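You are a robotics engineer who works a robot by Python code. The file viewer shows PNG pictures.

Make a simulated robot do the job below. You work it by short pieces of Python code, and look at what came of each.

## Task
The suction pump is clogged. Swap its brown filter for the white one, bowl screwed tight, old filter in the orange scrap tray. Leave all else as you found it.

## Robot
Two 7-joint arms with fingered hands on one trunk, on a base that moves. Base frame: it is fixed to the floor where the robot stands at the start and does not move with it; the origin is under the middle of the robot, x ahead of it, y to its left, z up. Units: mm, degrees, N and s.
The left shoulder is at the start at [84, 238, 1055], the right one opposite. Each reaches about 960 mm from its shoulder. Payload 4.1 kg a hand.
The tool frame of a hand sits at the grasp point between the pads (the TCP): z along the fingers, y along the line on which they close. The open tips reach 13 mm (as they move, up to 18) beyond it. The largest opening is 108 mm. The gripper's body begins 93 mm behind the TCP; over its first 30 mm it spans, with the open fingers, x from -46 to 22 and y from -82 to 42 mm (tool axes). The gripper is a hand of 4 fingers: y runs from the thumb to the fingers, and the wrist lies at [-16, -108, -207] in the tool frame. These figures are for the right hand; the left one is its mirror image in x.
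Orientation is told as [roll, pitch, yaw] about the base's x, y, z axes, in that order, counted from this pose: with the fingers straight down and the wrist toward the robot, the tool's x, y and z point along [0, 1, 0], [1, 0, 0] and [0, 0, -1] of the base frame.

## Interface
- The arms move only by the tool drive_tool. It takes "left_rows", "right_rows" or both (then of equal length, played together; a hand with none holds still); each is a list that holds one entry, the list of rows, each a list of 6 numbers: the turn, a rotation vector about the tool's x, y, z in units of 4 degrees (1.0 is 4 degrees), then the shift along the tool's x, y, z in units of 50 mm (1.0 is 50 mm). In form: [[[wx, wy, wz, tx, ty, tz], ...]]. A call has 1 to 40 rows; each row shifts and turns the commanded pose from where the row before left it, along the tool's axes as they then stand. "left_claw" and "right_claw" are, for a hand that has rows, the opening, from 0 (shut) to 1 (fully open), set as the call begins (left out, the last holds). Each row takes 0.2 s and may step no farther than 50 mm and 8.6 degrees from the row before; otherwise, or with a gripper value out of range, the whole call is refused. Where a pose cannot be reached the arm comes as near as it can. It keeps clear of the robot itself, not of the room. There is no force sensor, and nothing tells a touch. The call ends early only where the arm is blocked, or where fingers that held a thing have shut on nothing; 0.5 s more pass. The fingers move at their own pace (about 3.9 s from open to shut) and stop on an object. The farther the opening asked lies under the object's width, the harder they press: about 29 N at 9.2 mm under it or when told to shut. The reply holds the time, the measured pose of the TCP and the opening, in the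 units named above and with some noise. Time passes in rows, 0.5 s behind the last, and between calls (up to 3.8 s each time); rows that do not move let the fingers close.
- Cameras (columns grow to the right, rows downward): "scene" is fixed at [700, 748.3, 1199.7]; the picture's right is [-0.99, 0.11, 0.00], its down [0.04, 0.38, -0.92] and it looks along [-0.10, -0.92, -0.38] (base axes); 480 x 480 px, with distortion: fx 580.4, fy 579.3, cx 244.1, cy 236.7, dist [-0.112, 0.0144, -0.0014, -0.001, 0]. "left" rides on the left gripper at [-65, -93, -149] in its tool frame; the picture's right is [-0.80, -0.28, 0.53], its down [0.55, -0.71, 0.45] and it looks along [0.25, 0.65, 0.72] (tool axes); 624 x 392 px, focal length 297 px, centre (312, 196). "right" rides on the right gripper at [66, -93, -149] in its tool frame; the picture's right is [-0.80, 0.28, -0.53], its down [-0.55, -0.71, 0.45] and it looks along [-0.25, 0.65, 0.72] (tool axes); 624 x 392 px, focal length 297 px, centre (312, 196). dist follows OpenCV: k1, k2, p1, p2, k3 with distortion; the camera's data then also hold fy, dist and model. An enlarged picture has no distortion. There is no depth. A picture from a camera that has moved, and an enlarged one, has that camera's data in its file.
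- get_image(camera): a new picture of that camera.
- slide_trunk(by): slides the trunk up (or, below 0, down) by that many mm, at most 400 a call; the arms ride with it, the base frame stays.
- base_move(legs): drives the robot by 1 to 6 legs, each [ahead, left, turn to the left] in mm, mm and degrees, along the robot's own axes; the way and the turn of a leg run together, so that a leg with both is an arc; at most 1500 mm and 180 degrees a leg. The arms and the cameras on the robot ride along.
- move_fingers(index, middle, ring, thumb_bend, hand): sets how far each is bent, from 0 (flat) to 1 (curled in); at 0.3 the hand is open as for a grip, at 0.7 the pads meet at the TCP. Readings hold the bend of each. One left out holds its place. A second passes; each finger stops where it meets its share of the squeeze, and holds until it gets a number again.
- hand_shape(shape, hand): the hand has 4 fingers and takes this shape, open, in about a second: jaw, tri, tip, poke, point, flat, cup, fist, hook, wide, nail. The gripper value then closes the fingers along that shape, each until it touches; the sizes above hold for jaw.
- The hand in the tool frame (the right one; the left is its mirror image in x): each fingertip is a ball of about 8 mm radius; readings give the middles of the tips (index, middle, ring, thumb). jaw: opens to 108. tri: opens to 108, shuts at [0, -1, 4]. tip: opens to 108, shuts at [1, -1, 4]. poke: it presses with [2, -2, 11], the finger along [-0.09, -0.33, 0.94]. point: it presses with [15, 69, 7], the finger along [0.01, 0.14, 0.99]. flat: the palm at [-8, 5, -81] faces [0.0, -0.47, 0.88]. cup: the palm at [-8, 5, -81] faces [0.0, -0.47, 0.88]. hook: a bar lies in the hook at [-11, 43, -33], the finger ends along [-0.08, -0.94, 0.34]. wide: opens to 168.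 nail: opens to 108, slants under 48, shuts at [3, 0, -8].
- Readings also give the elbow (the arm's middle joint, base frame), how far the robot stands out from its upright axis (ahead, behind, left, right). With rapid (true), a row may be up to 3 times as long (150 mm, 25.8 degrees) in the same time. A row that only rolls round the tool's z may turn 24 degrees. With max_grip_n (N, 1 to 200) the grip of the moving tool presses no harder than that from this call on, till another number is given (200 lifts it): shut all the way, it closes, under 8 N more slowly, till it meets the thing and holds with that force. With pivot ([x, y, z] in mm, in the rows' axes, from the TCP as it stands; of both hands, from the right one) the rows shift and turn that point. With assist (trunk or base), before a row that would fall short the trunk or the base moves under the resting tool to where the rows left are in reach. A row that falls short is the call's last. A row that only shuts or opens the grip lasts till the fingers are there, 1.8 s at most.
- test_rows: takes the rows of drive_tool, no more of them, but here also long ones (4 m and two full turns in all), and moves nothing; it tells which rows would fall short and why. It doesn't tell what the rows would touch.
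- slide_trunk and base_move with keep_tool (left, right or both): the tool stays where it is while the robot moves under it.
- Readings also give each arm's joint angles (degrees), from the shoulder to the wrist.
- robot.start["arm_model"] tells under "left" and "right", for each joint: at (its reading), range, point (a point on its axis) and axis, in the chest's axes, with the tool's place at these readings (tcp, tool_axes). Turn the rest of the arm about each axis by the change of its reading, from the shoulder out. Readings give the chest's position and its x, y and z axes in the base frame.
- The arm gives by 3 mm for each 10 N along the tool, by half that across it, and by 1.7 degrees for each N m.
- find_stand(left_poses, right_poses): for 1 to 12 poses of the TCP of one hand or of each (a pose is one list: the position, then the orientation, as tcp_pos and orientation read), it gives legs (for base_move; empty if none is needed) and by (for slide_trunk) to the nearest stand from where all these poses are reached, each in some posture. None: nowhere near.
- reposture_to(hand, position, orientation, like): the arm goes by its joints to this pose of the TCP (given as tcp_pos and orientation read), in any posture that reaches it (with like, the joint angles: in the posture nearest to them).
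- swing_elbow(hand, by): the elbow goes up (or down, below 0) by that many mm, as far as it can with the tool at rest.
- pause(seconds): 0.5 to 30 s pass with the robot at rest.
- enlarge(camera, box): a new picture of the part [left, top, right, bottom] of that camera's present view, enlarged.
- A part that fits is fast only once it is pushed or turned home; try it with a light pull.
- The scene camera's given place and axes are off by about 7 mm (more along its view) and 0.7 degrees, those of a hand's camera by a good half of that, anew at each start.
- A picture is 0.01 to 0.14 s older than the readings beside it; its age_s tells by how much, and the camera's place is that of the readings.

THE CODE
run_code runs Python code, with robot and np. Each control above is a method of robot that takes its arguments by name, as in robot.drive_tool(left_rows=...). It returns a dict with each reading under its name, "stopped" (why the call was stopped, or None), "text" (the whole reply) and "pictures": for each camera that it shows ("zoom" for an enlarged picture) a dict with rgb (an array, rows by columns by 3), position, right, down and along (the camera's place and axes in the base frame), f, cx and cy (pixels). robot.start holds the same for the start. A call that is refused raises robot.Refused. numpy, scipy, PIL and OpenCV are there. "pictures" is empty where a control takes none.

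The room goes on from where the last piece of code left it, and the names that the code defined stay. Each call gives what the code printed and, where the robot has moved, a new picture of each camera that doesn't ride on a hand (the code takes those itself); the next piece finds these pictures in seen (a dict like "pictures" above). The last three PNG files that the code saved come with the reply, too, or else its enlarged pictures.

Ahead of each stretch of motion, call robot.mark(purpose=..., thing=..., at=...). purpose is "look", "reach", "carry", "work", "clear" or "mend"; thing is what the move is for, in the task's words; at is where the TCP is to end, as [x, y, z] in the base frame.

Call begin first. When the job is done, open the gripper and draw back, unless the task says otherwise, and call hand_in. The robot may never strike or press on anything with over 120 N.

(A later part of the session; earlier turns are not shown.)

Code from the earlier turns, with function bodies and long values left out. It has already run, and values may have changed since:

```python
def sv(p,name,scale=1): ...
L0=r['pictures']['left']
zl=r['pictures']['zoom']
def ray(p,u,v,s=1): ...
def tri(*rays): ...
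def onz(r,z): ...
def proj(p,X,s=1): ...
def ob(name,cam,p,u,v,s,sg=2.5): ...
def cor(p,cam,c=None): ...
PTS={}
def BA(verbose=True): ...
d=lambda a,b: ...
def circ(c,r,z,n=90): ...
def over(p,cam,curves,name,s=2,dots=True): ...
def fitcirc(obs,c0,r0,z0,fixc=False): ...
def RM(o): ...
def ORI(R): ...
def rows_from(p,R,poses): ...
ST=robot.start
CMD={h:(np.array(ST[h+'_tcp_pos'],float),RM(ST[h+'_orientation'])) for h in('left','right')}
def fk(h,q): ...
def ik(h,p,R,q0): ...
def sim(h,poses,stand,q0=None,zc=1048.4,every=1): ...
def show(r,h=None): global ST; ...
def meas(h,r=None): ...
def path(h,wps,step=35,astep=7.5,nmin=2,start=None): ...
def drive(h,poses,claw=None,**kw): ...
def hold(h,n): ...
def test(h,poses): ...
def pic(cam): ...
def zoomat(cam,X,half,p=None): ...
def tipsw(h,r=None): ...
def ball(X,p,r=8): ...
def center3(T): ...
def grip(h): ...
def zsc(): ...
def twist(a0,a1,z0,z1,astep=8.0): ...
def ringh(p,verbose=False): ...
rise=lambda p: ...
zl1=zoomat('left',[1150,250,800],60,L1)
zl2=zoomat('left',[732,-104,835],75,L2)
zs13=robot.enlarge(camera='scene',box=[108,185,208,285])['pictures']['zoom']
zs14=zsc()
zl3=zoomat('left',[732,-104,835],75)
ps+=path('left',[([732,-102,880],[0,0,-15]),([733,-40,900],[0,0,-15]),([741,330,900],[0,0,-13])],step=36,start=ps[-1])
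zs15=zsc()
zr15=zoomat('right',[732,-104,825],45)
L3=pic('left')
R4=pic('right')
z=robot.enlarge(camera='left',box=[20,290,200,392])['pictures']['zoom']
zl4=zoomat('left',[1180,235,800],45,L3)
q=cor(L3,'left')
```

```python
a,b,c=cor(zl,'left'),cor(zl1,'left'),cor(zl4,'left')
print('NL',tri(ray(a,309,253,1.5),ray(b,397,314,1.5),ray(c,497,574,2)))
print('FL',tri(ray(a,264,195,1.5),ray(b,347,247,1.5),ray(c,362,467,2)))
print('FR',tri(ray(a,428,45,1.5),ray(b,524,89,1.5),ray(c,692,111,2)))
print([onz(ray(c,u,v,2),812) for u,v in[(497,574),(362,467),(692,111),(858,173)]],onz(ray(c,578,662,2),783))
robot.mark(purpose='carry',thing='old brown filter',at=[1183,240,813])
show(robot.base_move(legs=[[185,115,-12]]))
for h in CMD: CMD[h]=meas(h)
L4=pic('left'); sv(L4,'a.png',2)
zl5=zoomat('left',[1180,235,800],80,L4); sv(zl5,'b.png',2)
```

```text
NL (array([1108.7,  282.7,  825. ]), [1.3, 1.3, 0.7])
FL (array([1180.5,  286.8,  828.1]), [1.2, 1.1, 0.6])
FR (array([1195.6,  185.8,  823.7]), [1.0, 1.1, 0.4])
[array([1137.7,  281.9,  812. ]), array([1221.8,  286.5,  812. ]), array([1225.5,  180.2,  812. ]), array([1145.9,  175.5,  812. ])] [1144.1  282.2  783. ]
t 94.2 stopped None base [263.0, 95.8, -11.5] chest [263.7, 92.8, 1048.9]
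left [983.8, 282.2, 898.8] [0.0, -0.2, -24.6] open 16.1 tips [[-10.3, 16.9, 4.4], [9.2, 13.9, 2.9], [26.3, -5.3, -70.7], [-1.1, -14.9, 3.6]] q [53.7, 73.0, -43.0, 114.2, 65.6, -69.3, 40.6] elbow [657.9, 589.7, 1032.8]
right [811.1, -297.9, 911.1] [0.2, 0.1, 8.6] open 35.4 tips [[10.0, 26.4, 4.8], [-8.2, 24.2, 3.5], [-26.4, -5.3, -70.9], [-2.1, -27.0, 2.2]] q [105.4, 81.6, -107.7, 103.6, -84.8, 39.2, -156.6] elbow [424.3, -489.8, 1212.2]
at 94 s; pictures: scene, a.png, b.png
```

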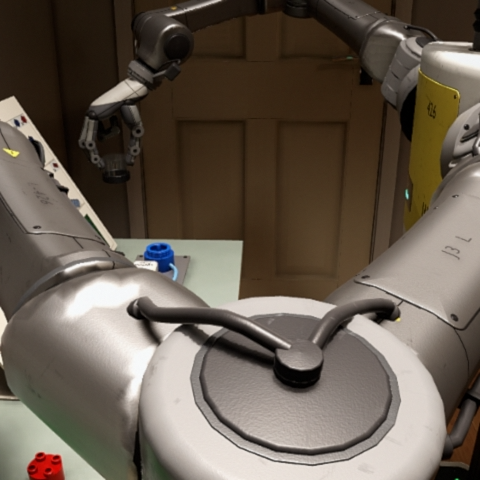

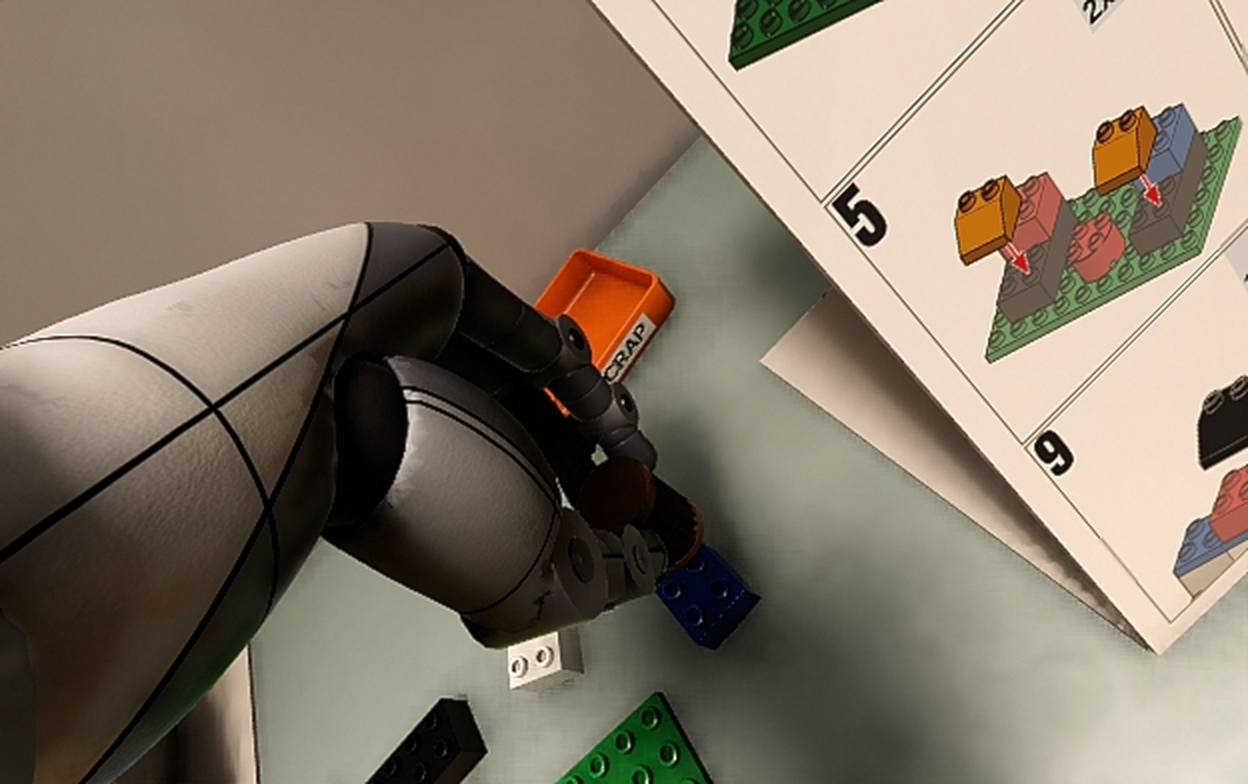

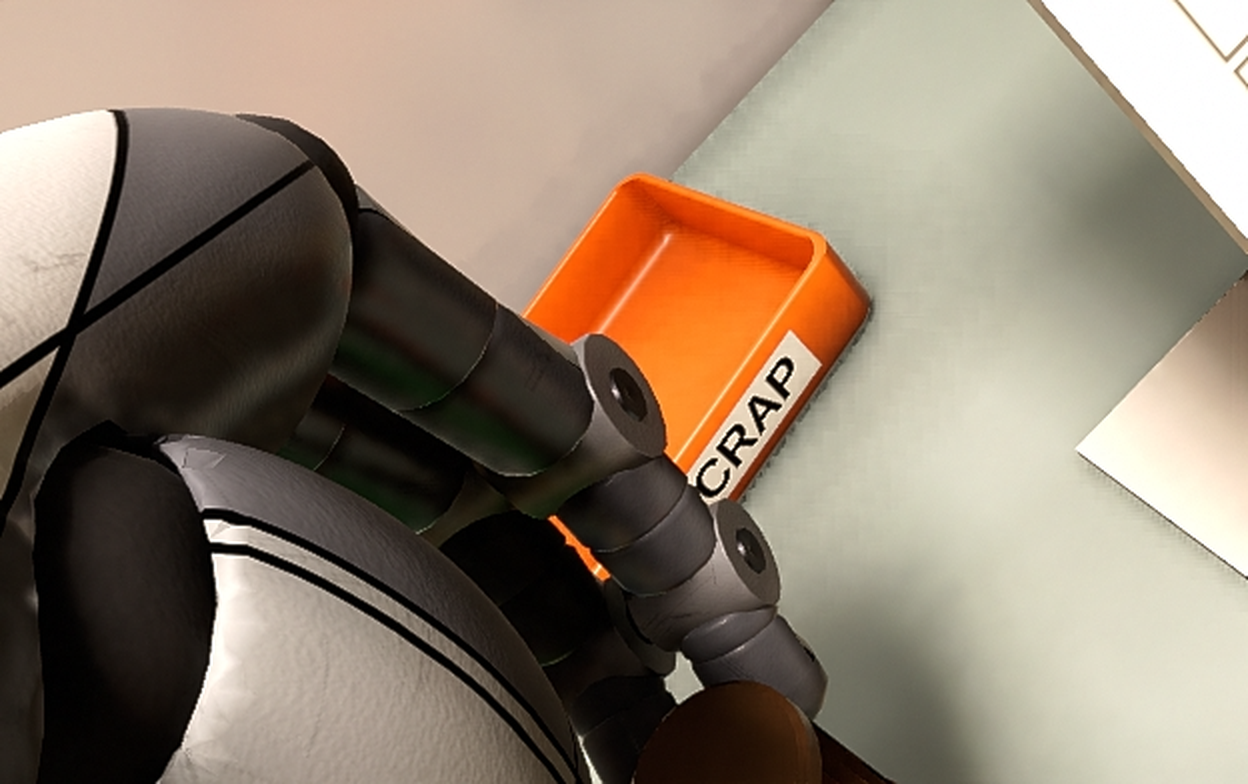

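```python
e=cor(zl5,'left')
print('FR',tri(ray(a,428,45,1.5),ray(b,524,89,1.5),ray(c,692,111,2),ray(e,632,177,2)))
print('NR',tri(ray(c,858,173,2),ray(e,820,238,2)))
print('NL',tri(ray(a,309,253,1.5),ray(c,497,574,2),ray(e,602,579,2)))
print('label',tri(ray(a,458,141,1.5),ray(b,560,194,1.5),ray(c,806,286,2),ray(e,789,330,2)),tri(ray(c,850,347,2),ray(e,822,364,2)))
print('support',tri(ray(c,1080,429,2),ray(e,1076,450,2)))
print('board corner',tri(ray(cor(L3,'left'),771,277,2),ray(cor(L4,'left'),1157,654,2)))
print('board line',tri(ray(cor(L3,'left'),684,125,2),ray(cor(L4,'left'),823,204,2),ray(a,557,201,1.5)))
print('bottom NR',onz(ray(e,870,308,2),783),onz(ray(c,932,275,2),783))
ps=path('left',[([1100,270,888],[0,-5,-30]),([1168,247,865],[0,-8,-35]),([1172,243,818],[0,-8,-35])],step=28)
test('left',ps)
q=sim('left',ps,(263,95.8,-11.5),q0=ST['left_joint angles'],every=2)
print([ (p+R@[-65,-93,-149]).round() for p,R in ps])
```

```text
FR (array([1221. ,  182.9,  813.4]), [0.5, 1.7, 1.8, 0.7])
NR (array([1139. ,  177.2,  815.2]), [0.2, 0.2])
NL (array([1123.3,  280.4,  817.8]), [2.3, 1.9, 4.0])
label (array([1135.1,  200.1,  807.4]), [1.0, 1.4, 1.7, 0.5]) (array([1132.2,  199.9,  794.6]), [0.4, 0.4])
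support (array([1056.7,  188.8,  790.3]), [0.4, 0.4])
board corner (array([867.6, 215.2, 791.4]), [0.4, 0.4])
board line (array([1012. ,  165.8,  834.7]), [20.0, 43.9, 27.6])
bottom NR [1142.6  178.1  783. ] [1151.2  173.8  783. ]
every row is in reach
left fingertips at the last pose, as now bent (base frame): [[1181.0, 225.0, 816.0], [1189.0, 242.0, 817.0], [1176.0, 274.0, 888.0], [1161.0, 251.0, 813.0]]
[993.3 282.1 898.7] [ -0.  -1. -25.] err 0.0 q [ 54.  72. -44. 112.  66. -69.  39.] elbow [ 666.  583. 1030.] wrist [ 900.  343. 1105.]
[1039.6  278.9  895.9] [ -0.  -2. -27.] err 0.0 q [ 56.  67. -45. 103.  66. -65.  32.] elbow [ 686.  562. 1022.] wrist [ 943.  347. 1098.]
[1090.2  271.7  889.5] [ -0.  -5. -30.] err 0.0 q [ 59.  62. -46.  91.  67. -62.  23.] elbow [ 709.  531. 1014.] wrist [ 990.  347. 1087.]
[1145.9  256.6  878.4] [ -0.  -7. -33.] err 0.0 q [ 64.  54. -47.  76.  71. -58.  10.] elbow [ 738.  484. 1009.] wrist [1044.  341. 1071.]
[1170.4  244.8  851.1] [ -0.  -8. -35.] err 0.0 q [ 64.  50. -47.  67.  73. -54.   2.] elbow [749. 456. 998.] wrist [1068.  336. 1041.]
[1172.  243.  818.] [ -0.  -8. -35.] err 0.0 q [ 63.  48. -48.  66.  72. -51.   1.] elbow [748. 451. 982.] wrist [1070.  334. 1008.]
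[array([ 880.,  263., 1047.]), array([ 898.,  265., 1045.]), array([ 922.,  266., 1041.]), array([ 945.,  267., 1036.]), array([ 967.,  267., 1031.]), array([ 991.,  266., 1024.]), array([1019.,  261., 1016.]), array([1037.,  258., 1004.]), array([1041.,  256.,  986.]), array([1042.,  255.,  964.]), array([1042.,  254.,  953.])]
at 94 s; pictures: scene
```

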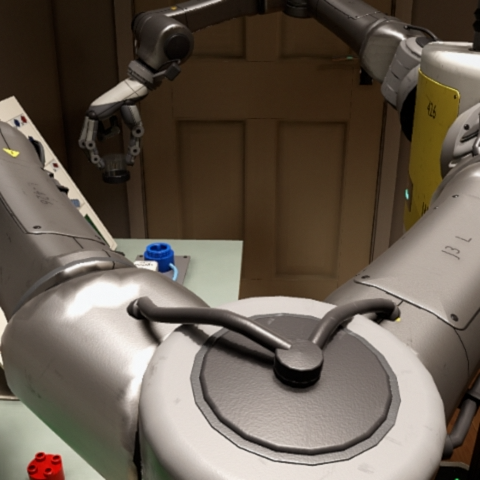

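```python
ps=path('left',[([1100,268,888],[0,-1,-31]),([1172,241,862],[0,-2,-37]),([1175,239,836],[0,-2,-37])],step=28)
ps=ps[:-1]+[(np.array([1175,239,z]),RM([0,-2,-37])) for z in(835,826,819,815)]
t=robot.test_rows(left_rows=[rows_from(*CMD['left'],ps)])['text']; print(t)
if t.startswith('every'):
    drive('left',ps)
    L5=pic('left'); sv(L5,'a.png',2)
    zl6=zoomat('left',[1177,235,800],90,L5); sv(zl6,'b.png',2)
```

```text
every row is in reach
left fingertips at the last pose, as now bent (base frame): [[1183.0, 221.0, 811.0], [1192.0, 238.0, 812.0], [1186.0, 265.0, 886.0], [1164.0, 248.0, 811.0]]
t 97.5 stopped None base [262.9, 95.8, -11.5] chest [264.5, 93.2, 1049.8]
left [1176.0, 239.4, 814.1] [-0.1, -2.0, -37.0] open 16.8 tips [[-10.3, 16.9, 4.4], [9.2, 13.9, 2.9], [26.3, -5.3, -70.7], [-1.1, -14.9, 3.6]] q [67.1, 44.3, -47.4, 56.3, 74.9, -57.9, -5.7] elbow [759.2, 416.7, 997.5]
EXTRA ["left joints allow a turn about the tool's z of: [10.0, -100.0]"]
  cmd [1175.  239.  815.] [  0.  -2. -37.]
at 98 s; pictures: scene, a.png, b.png
```

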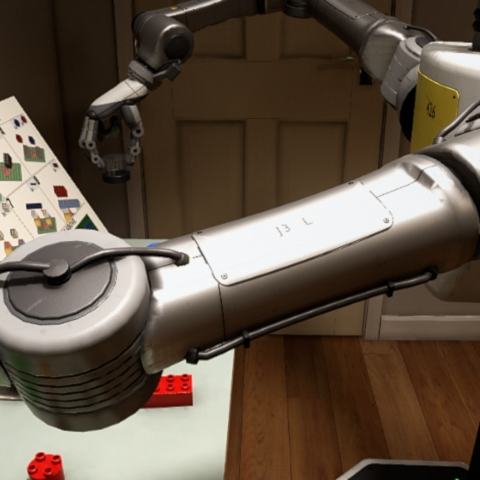

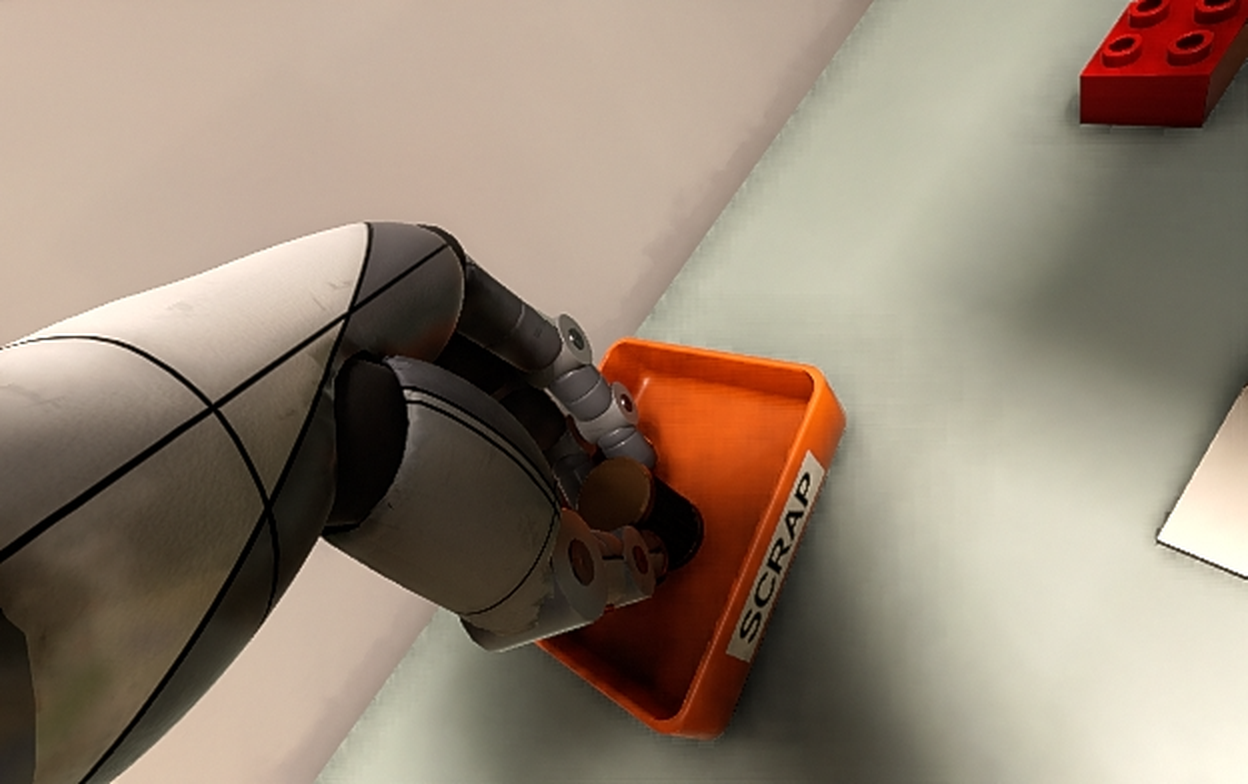

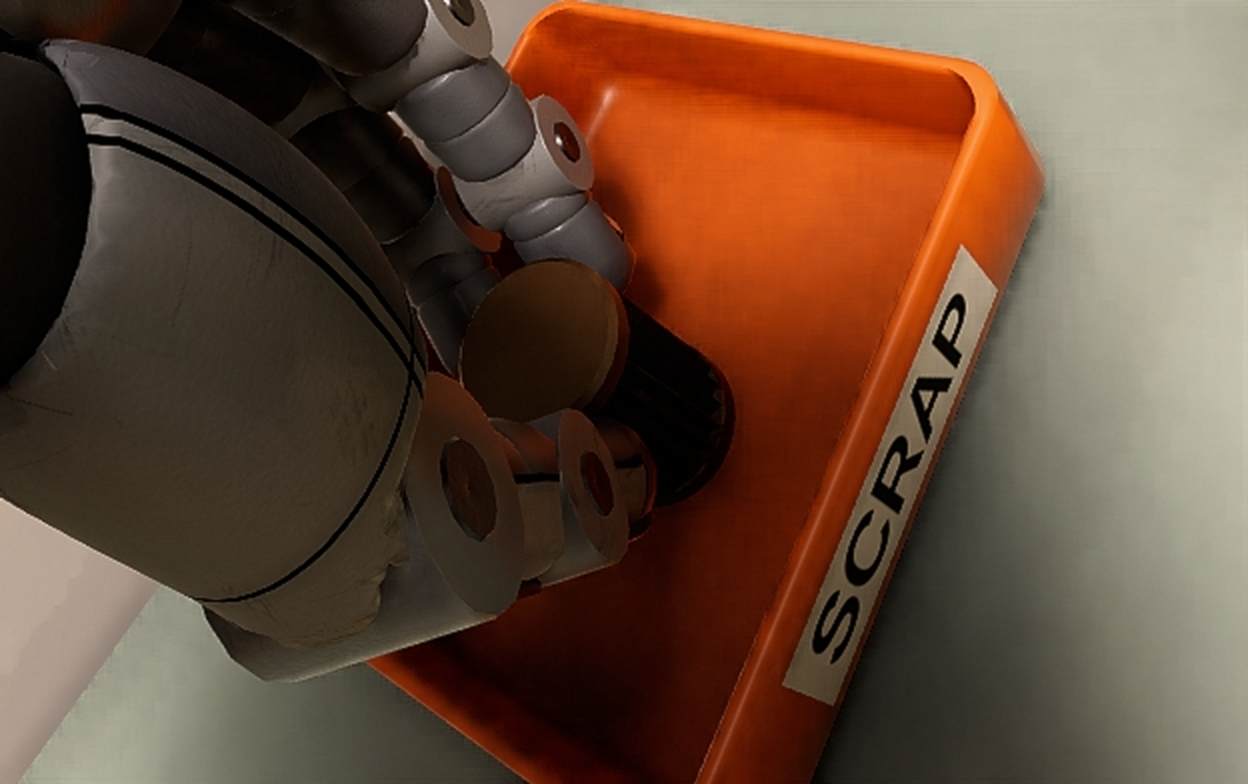

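```python
robot.mark(purpose='clear',thing='old brown filter',at=[1010,275,890])
drive('left',hold('left',1),claw=0.38)
zl7=zoomat('left',[1177,235,800],90); sv(zl7,'a.png',1.5)
drive('left',path('left',[([1175,239,838],[0,-2,-37]),([1168,243,866],[0,-2,-37]),([1100,268,886],[0,-1,-31]),([1010,277,890],[0,0,-27])],step=28))
L6=pic('left'); sv(L6,'b.png',2)
```

```text
t 99.2 stopped None base [262.9, 95.8, -11.5] chest [264.6, 93.2, 1049.7]
left [1176.0, 239.4, 813.9] [-0.1, -2.0, -37.0] open 42.9 tips [[-10.2, 28.6, 4.4], [9.1, 28.0, 3.2], [27.0, -6.9, -60.0], [2.8, -29.2, 2.9]] q [67.1, 44.3, -47.4, 56.3, 74.9, -57.9, -5.7] elbow [759.2, 416.7, 997.5]
EXTRA ["left joints allow a turn about the tool's z of: [10.0, -100.0]"]
  cmd [1175.  239.  815.] [  0.  -2. -37.]
t 101.7 stopped None base [262.9, 95.8, -11.5] chest [265.3, 93.3, 1046.6]
left [1011.1, 277.1, 890.8] [0.4, -0.2, -27.0] open 42.9 tips [[-10.2, 28.6, 4.4], [9.1, 28.0, 3.2], [27.0, -6.9, -60.0], [2.8, -29.2, 2.9]] q [55.5, 70.0, -44.4, 108.4, 66.4, -67.8, 35.0] elbow [670.6, 572.1, 1024.5]
EXTRA ["left joints allow a turn about the tool's z of: [120.0, -150.0]"]
  cmd [1010.  277.  890.] [  0.   0. -27.]
at 102 s; pictures: scene, a.png, b.png
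```

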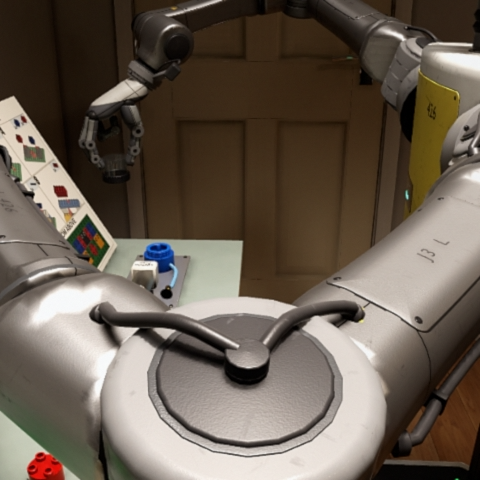

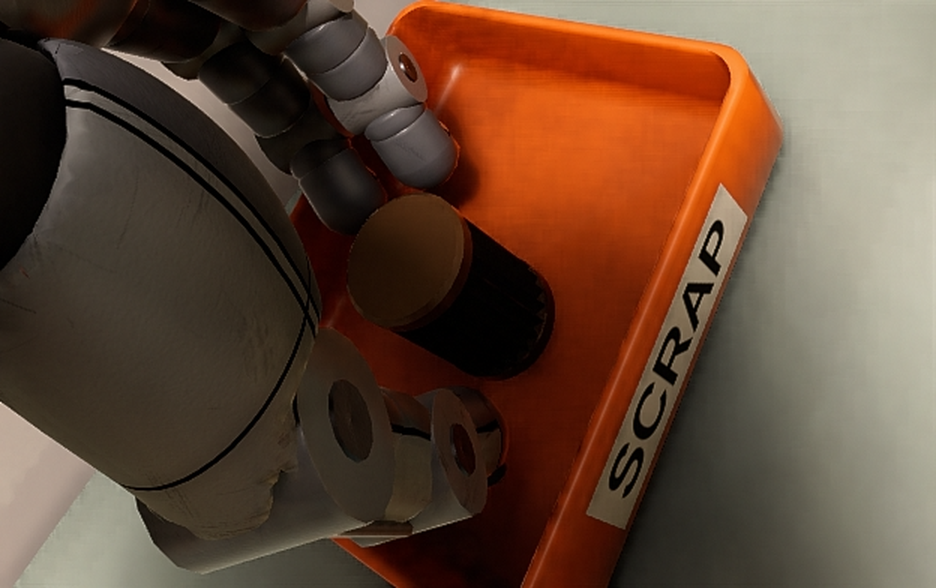

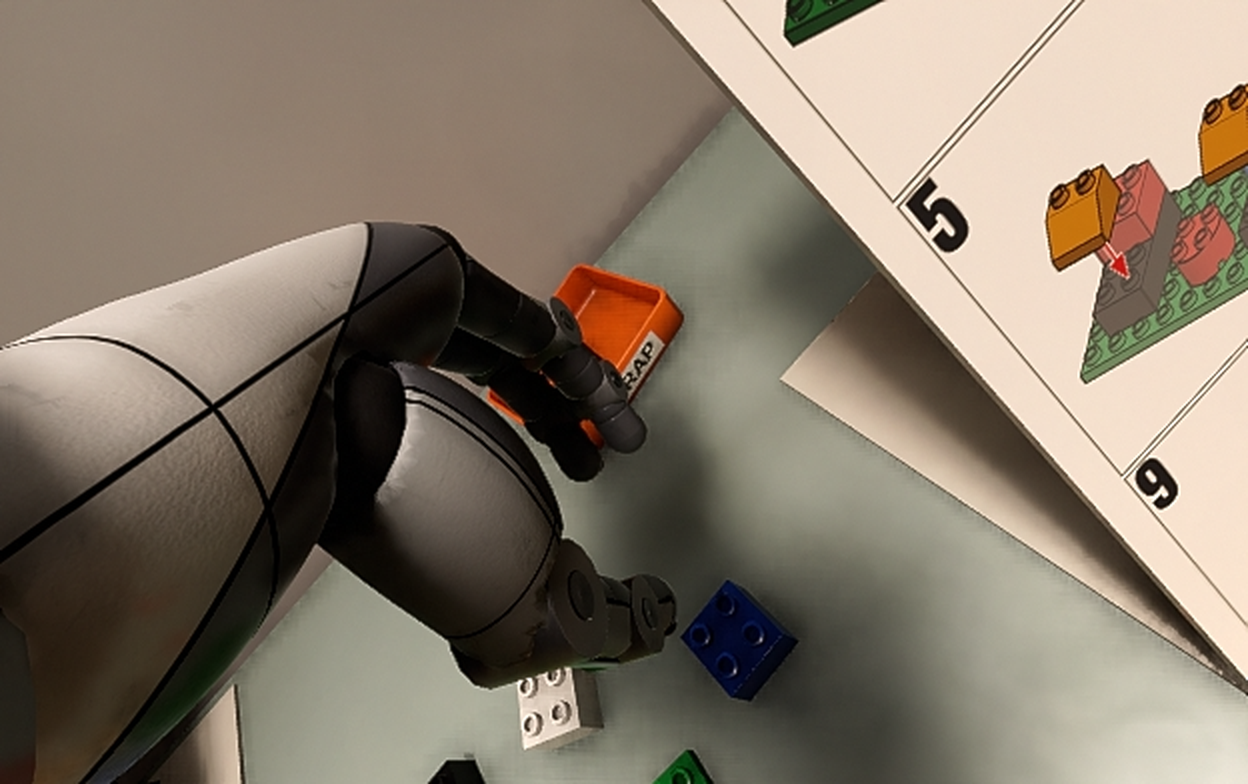

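```python
robot.mark(purpose='reach',thing='white filter',at=[773,121,812])
show(robot.base_move(legs=[[-183,-112,11.5]]))
for h in CMD: CMD[h]=meas(h)
L7=pic('left'); zl8=zoomat('left',[1180,235,800],45,L7); sv(zl8,'c.png',1.5)
drive('left',path('left',[([771,165,868],[0,0,-15]),([773.3,121.3,845],[0,0,-15])],step=30),claw=0.46)
L8=pic('left'); zl9=zoomat('left',[773,121,810],75,L8); sv(zl9,'a.png',2)
zs16=robot.enlarge(camera='scene',box=[65,255,175,365])['pictures']['zoom']; sv(zs16,'b.png',2)
```

```text
t 104.0 stopped None base [62.4, -5.4, 0.1] chest [66.8, -0.7, 1048.3]
left [758.7, 328.8, 890.2] [0.0, 0.2, -15.3] open 42.9 tips [[-10.2, 28.6, 4.4], [9.1, 28.0, 3.2], [27.0, -6.9, -60.0], [2.8, -29.2, 2.9]] q [55.7, 69.9, -44.4, 108.1, 67.0, -68.1, 34.7] elbow [369.5, 550.8, 1023.3]
right [680.9, -274.0, 910.9] [0.1, 0.0, 20.3] open 35.4 tips [[10.0, 26.4, 4.8], [-9.8, 24.9, 3.3], [-26.4, -5.3, -70.9], [-2.1, -27.0, 2.2]] q [105.4, 81.7, -107.6, 103.6, -84.7, 39.3, -156.7] elbow [339.8, -534.4, 1210.9]
t 107.2 stopped None base [62.5, -5.3, 0.1] chest [67.2, -1.6, 1048.1]
left [772.1, 120.8, 844.4] [0.1, 0.2, -15.3] open 49.3 tips [[-9.8, 31.8, 3.7], [9.3, 31.6, 4.2], [27.0, -6.9, -60.0], [3.3, -33.4, 3.1]] q [63.4, 46.6, -55.4, 107.3, 49.1, -77.3, 54.4] elbow [469.0, 433.4, 973.1]
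EXTRA ["left joints allow a turn about the tool's z of: [140.0, -160.0]"]
  cmd [773.3 121.3 845. ] [  0.   0. -15.]
at 107 s; pictures: scene, c.png, a.png, b.png
```

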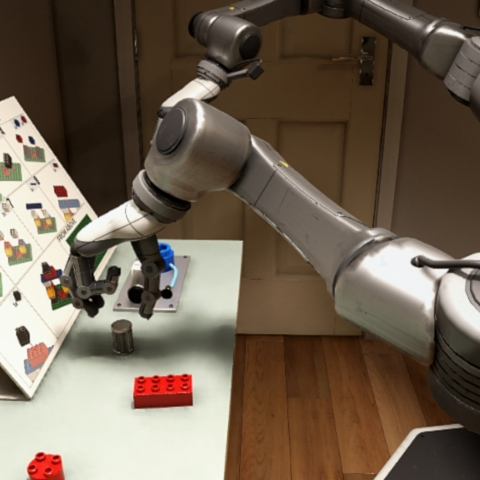

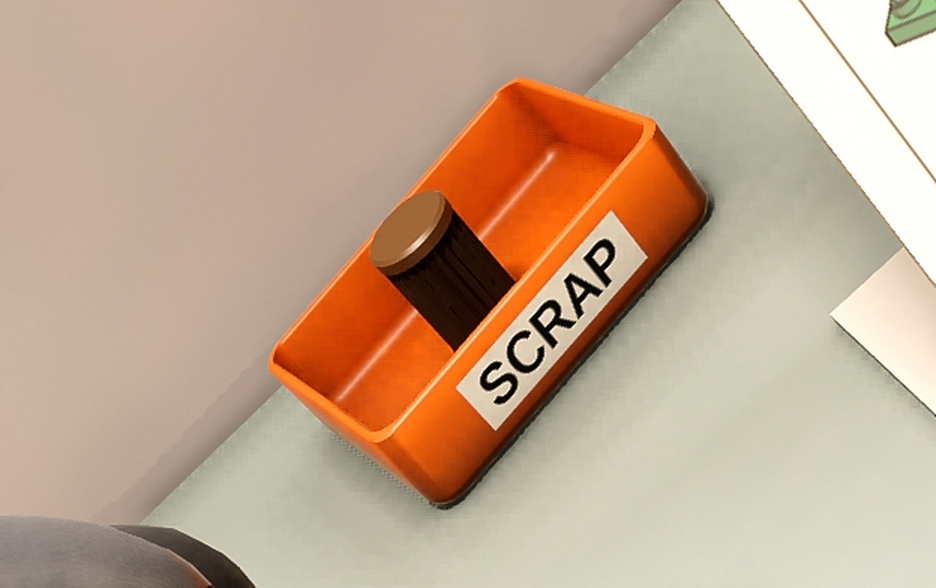

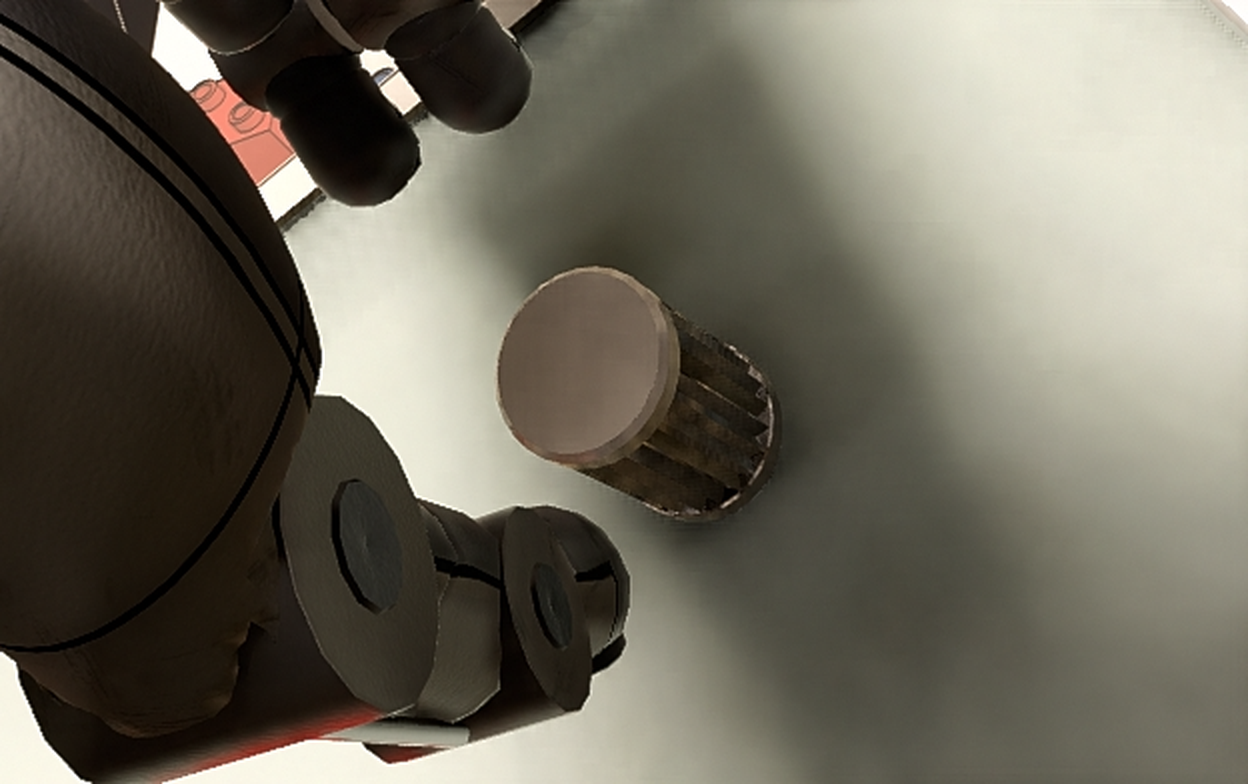

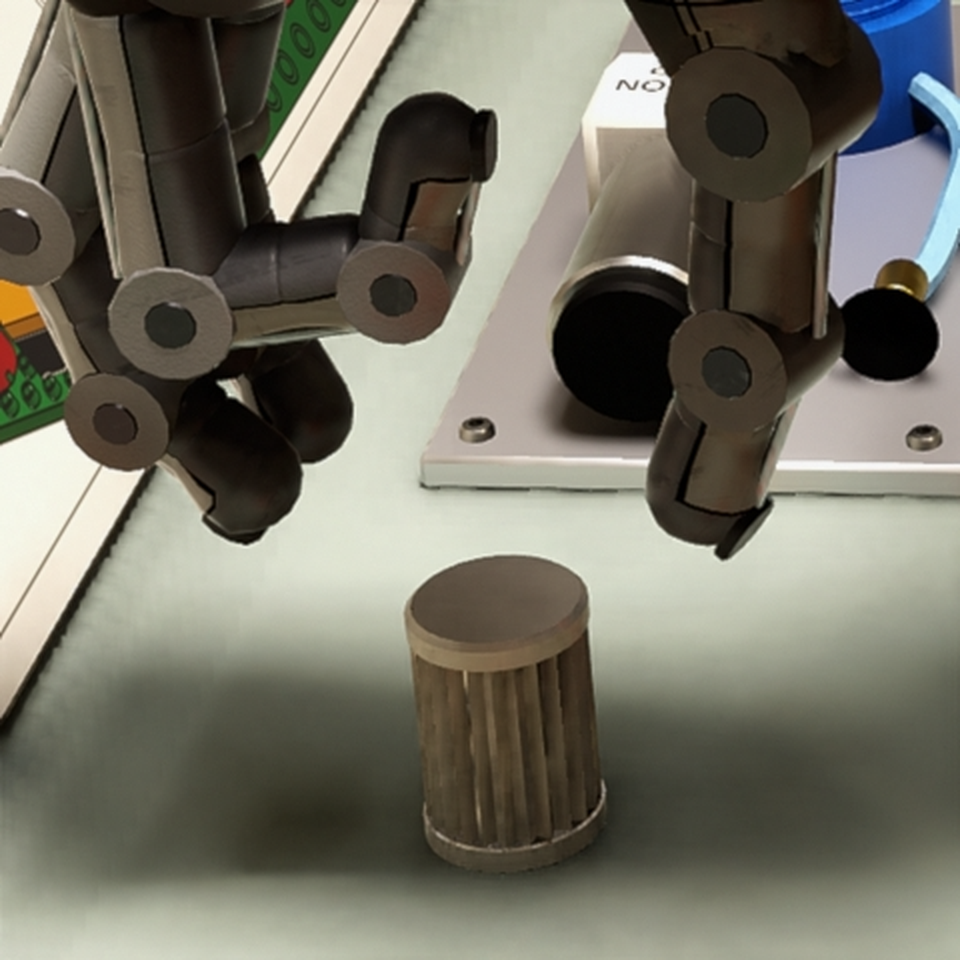

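```python
ob('white','left',zl9,580,362,2,3)
BA(False); print({k:PTS[k] for k in('brown','white','b3b')})
Wp=tri(ray(cor(zl9,'left'),580,362,2),ray(cor(zs16,'scene'),498,599,2)); print(Wp)
print('brown by same two cams',tri(ray(cor(zl2,'left'),558,371,2),ray(cor(zs13,'scene'),477,442,2)))
W=Wp[0]
off=np.array([-0.6,-0.2,-0.6])
tgt=np.array([W[0]-0.3,W[1]-0.5,W[2]-8.5])-off
print(tgt)
drive('left',path('left',[([tgt[0],tgt[1],830],[0,0,-15]),(tgt,[0,0,-15])],step=11))
drive('left',hold('left',1),claw=0.0,max_grip_n=12); grip('left')
zl10=zoomat('left',[773,121,805],75); sv(zl10,'a.png',2)
zs17=robot.enlarge(camera='scene',box=[82,290,162,370])['pictures']['zoom']; sv(zs17,'b.png',2)
```

```text
scene [4.85, 0.74, 3.86, -0.38, 0.33, -0.05] [1.8, 2.21, 2.37, 0.1, 0.11, 0.16]
left [-0.57, -0.73, -2.92, 0.15, -0.07, -0.1] [1.22, 1.13, 1.62, 0.16, 0.15, 0.11]
right [1.72, 4.73, -0.31, 0.28, -0.3, 0.05] [1.12, 0.97, 1.51, 0.12, 0.12, 0.1]
 big brown right [-1.1 -3.8]
 big brown right [1.3 4.7]
cost 59.72359721192479 87
{'brown': array([ 731.9, -103.1,  851.1]), 'white': array([773.5, 121.9, 820.6]), 'b3b': array([690.7, 238.7, 783.4])}
(array([773.6, 121.4, 821.1]), [0.4, 0.4])
brown by same two cams (array([ 731.8, -103.2,  851.3]), [0.4, 0.4])
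[773.9 121.1 813.2]
t 108.7 stopped None base [62.5, -5.3, 0.1] chest [67.2, -1.6, 1048.1]
left [774.0, 123.6, 812.3] [0.1, 0.2, -15.3] open 49.3 tips [[-9.8, 31.8, 3.7], [9.3, 31.6, 4.2], [27.0, -6.9, -60.0], [3.3, -33.4, 3.1]] q [60.6, 45.6, -56.6, 106.1, 46.0, -74.8, 54.2] elbow [466.5, 430.2, 955.4]
EXTRA ["left joints allow a turn about the tool's z of: [140.0, -160.0]"]
  cmd [773.9 121.1 813.2] [  0.   0. -15.]
t 111.2 stopped None base [62.5, -5.3, 0.1] chest [67.2, -1.6, 1048.1]
left [773.9, 123.2, 812.3] [0.1, 0.2, -15.3] open 18.0 tips [[-9.4, 15.5, 3.8], [9.7, 12.2, 3.4], [26.8, -6.4, -64.4], [-0.5, -18.5, 3.6]] q [60.6, 45.6, -56.6, 106.1, 46.0, -74.8, 54.2] elbow [464.8, 433.9, 954.9]
EXTRA ["left joints allow a turn about the tool's z of: [140.0, -160.0]"]
  cmd [773.9 121.1 813.2] [  0.   0. -15.]
tool (array([-2.4, -0.8]), np.float64(17.771502186017926)) world (array([772.5, 121.1]), np.float64(17.77113451572411))
at 111 s; pictures: scene, a.png, b.png
```

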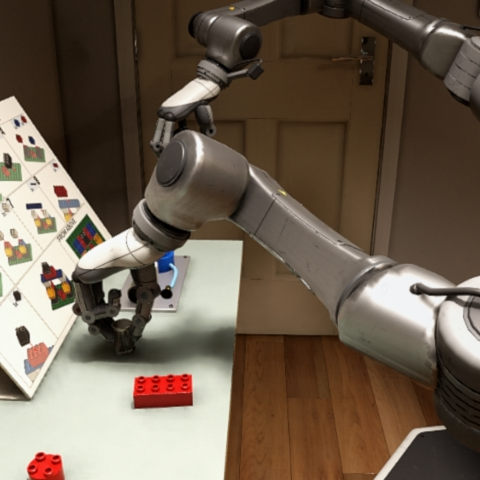

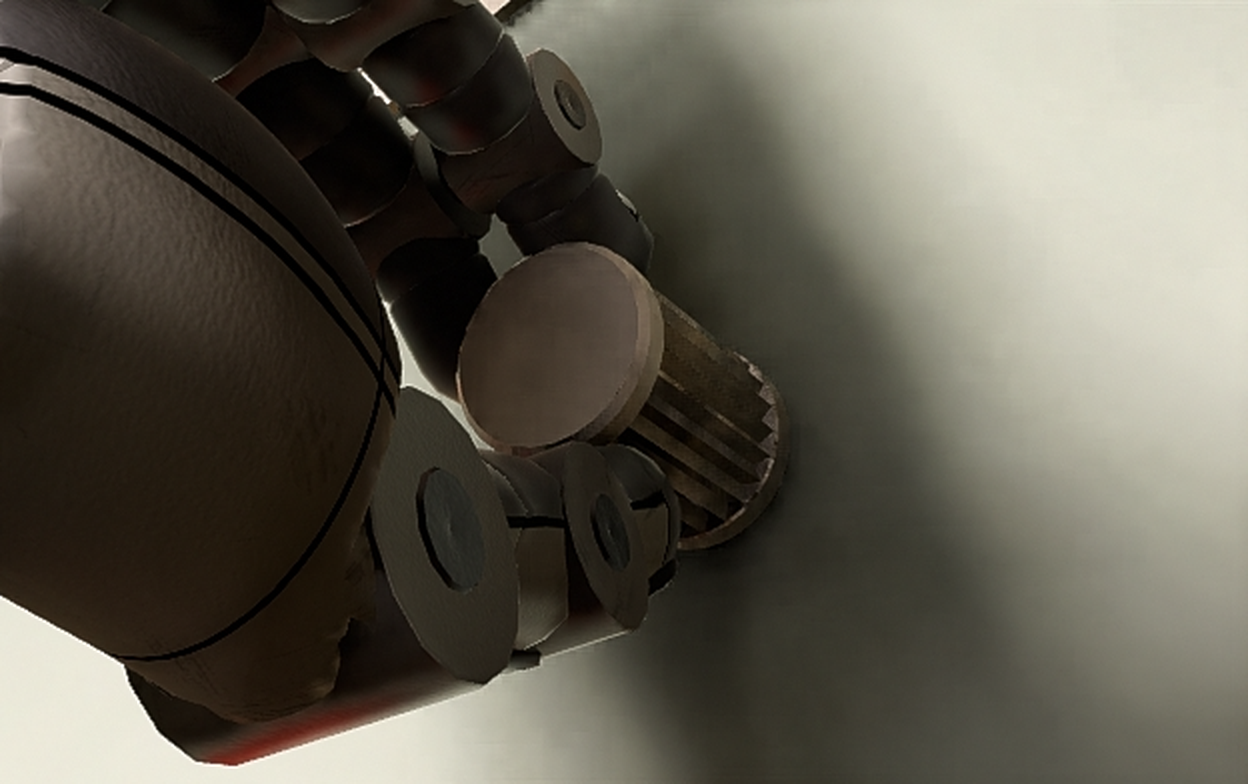

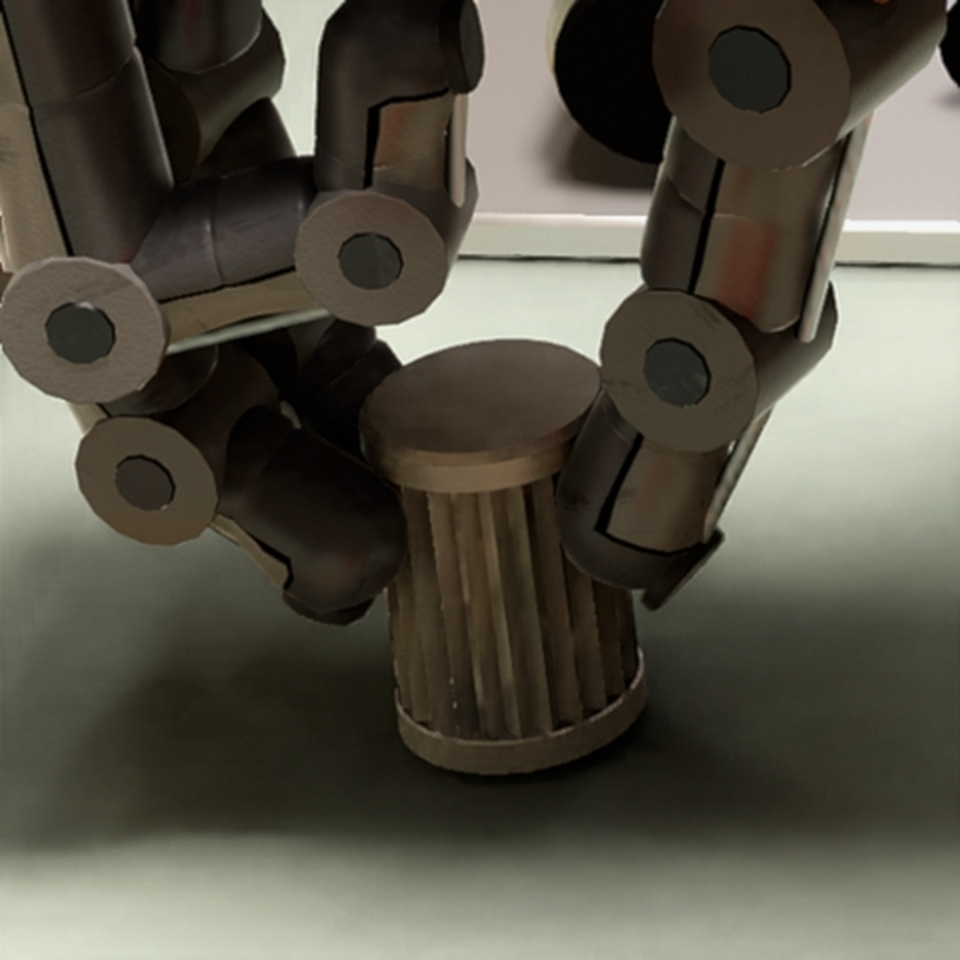

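```python
robot.mark(purpose='carry',thing='white filter',at=[732,-103,843])
drive('left',path('left',[([773,119,835],[0,0,-15]),([762,70,876],[0,-1,-15]),([738,-70,880],[0,-2,-15]),([733,-103,863],[0,-2,-15])],step=28))
def views(tag=None):
    global vs,vr,vl
    vs=zsc(); vr=zoomat('right',[732,-104,835],45); vl=zoomat('left',[732,-104,835],60)
    sv(vs,'a.png',2); sv(vr,'b.png',2); sv(vl,'c.png',2)
views(); grip('left')
```

```text
t 114.1 stopped None base [62.5, -5.3, 0.1] chest [67.1, -1.9, 1048.2]
left [732.4, -102.1, 861.0] [0.1, -1.9, -14.8] open 16.2 tips [[-10.4, 15.1, 4.2], [9.4, 11.0, 4.2], [27.8, -5.4, -71.3], [0.2, -16.9, 3.1]] q [74.4, 21.5, -63.1, 99.1, 40.5, -87.6, 70.7] elbow [527.2, 262.3, 981.1]
EXTRA ["left joints allow a turn about the tool's z of: [130.0, -110.0]"]
  cmd [ 733. -103.  863.] [ -0.  -2. -15.]
tool (array([-3.3, -0.3]), np.float64(16.965743647904763)) world (array([ 731.4, -105.2]), np.float64(16.97454606902391))
at 114 s; pictures: scene, a.png, b.png, c.png
```

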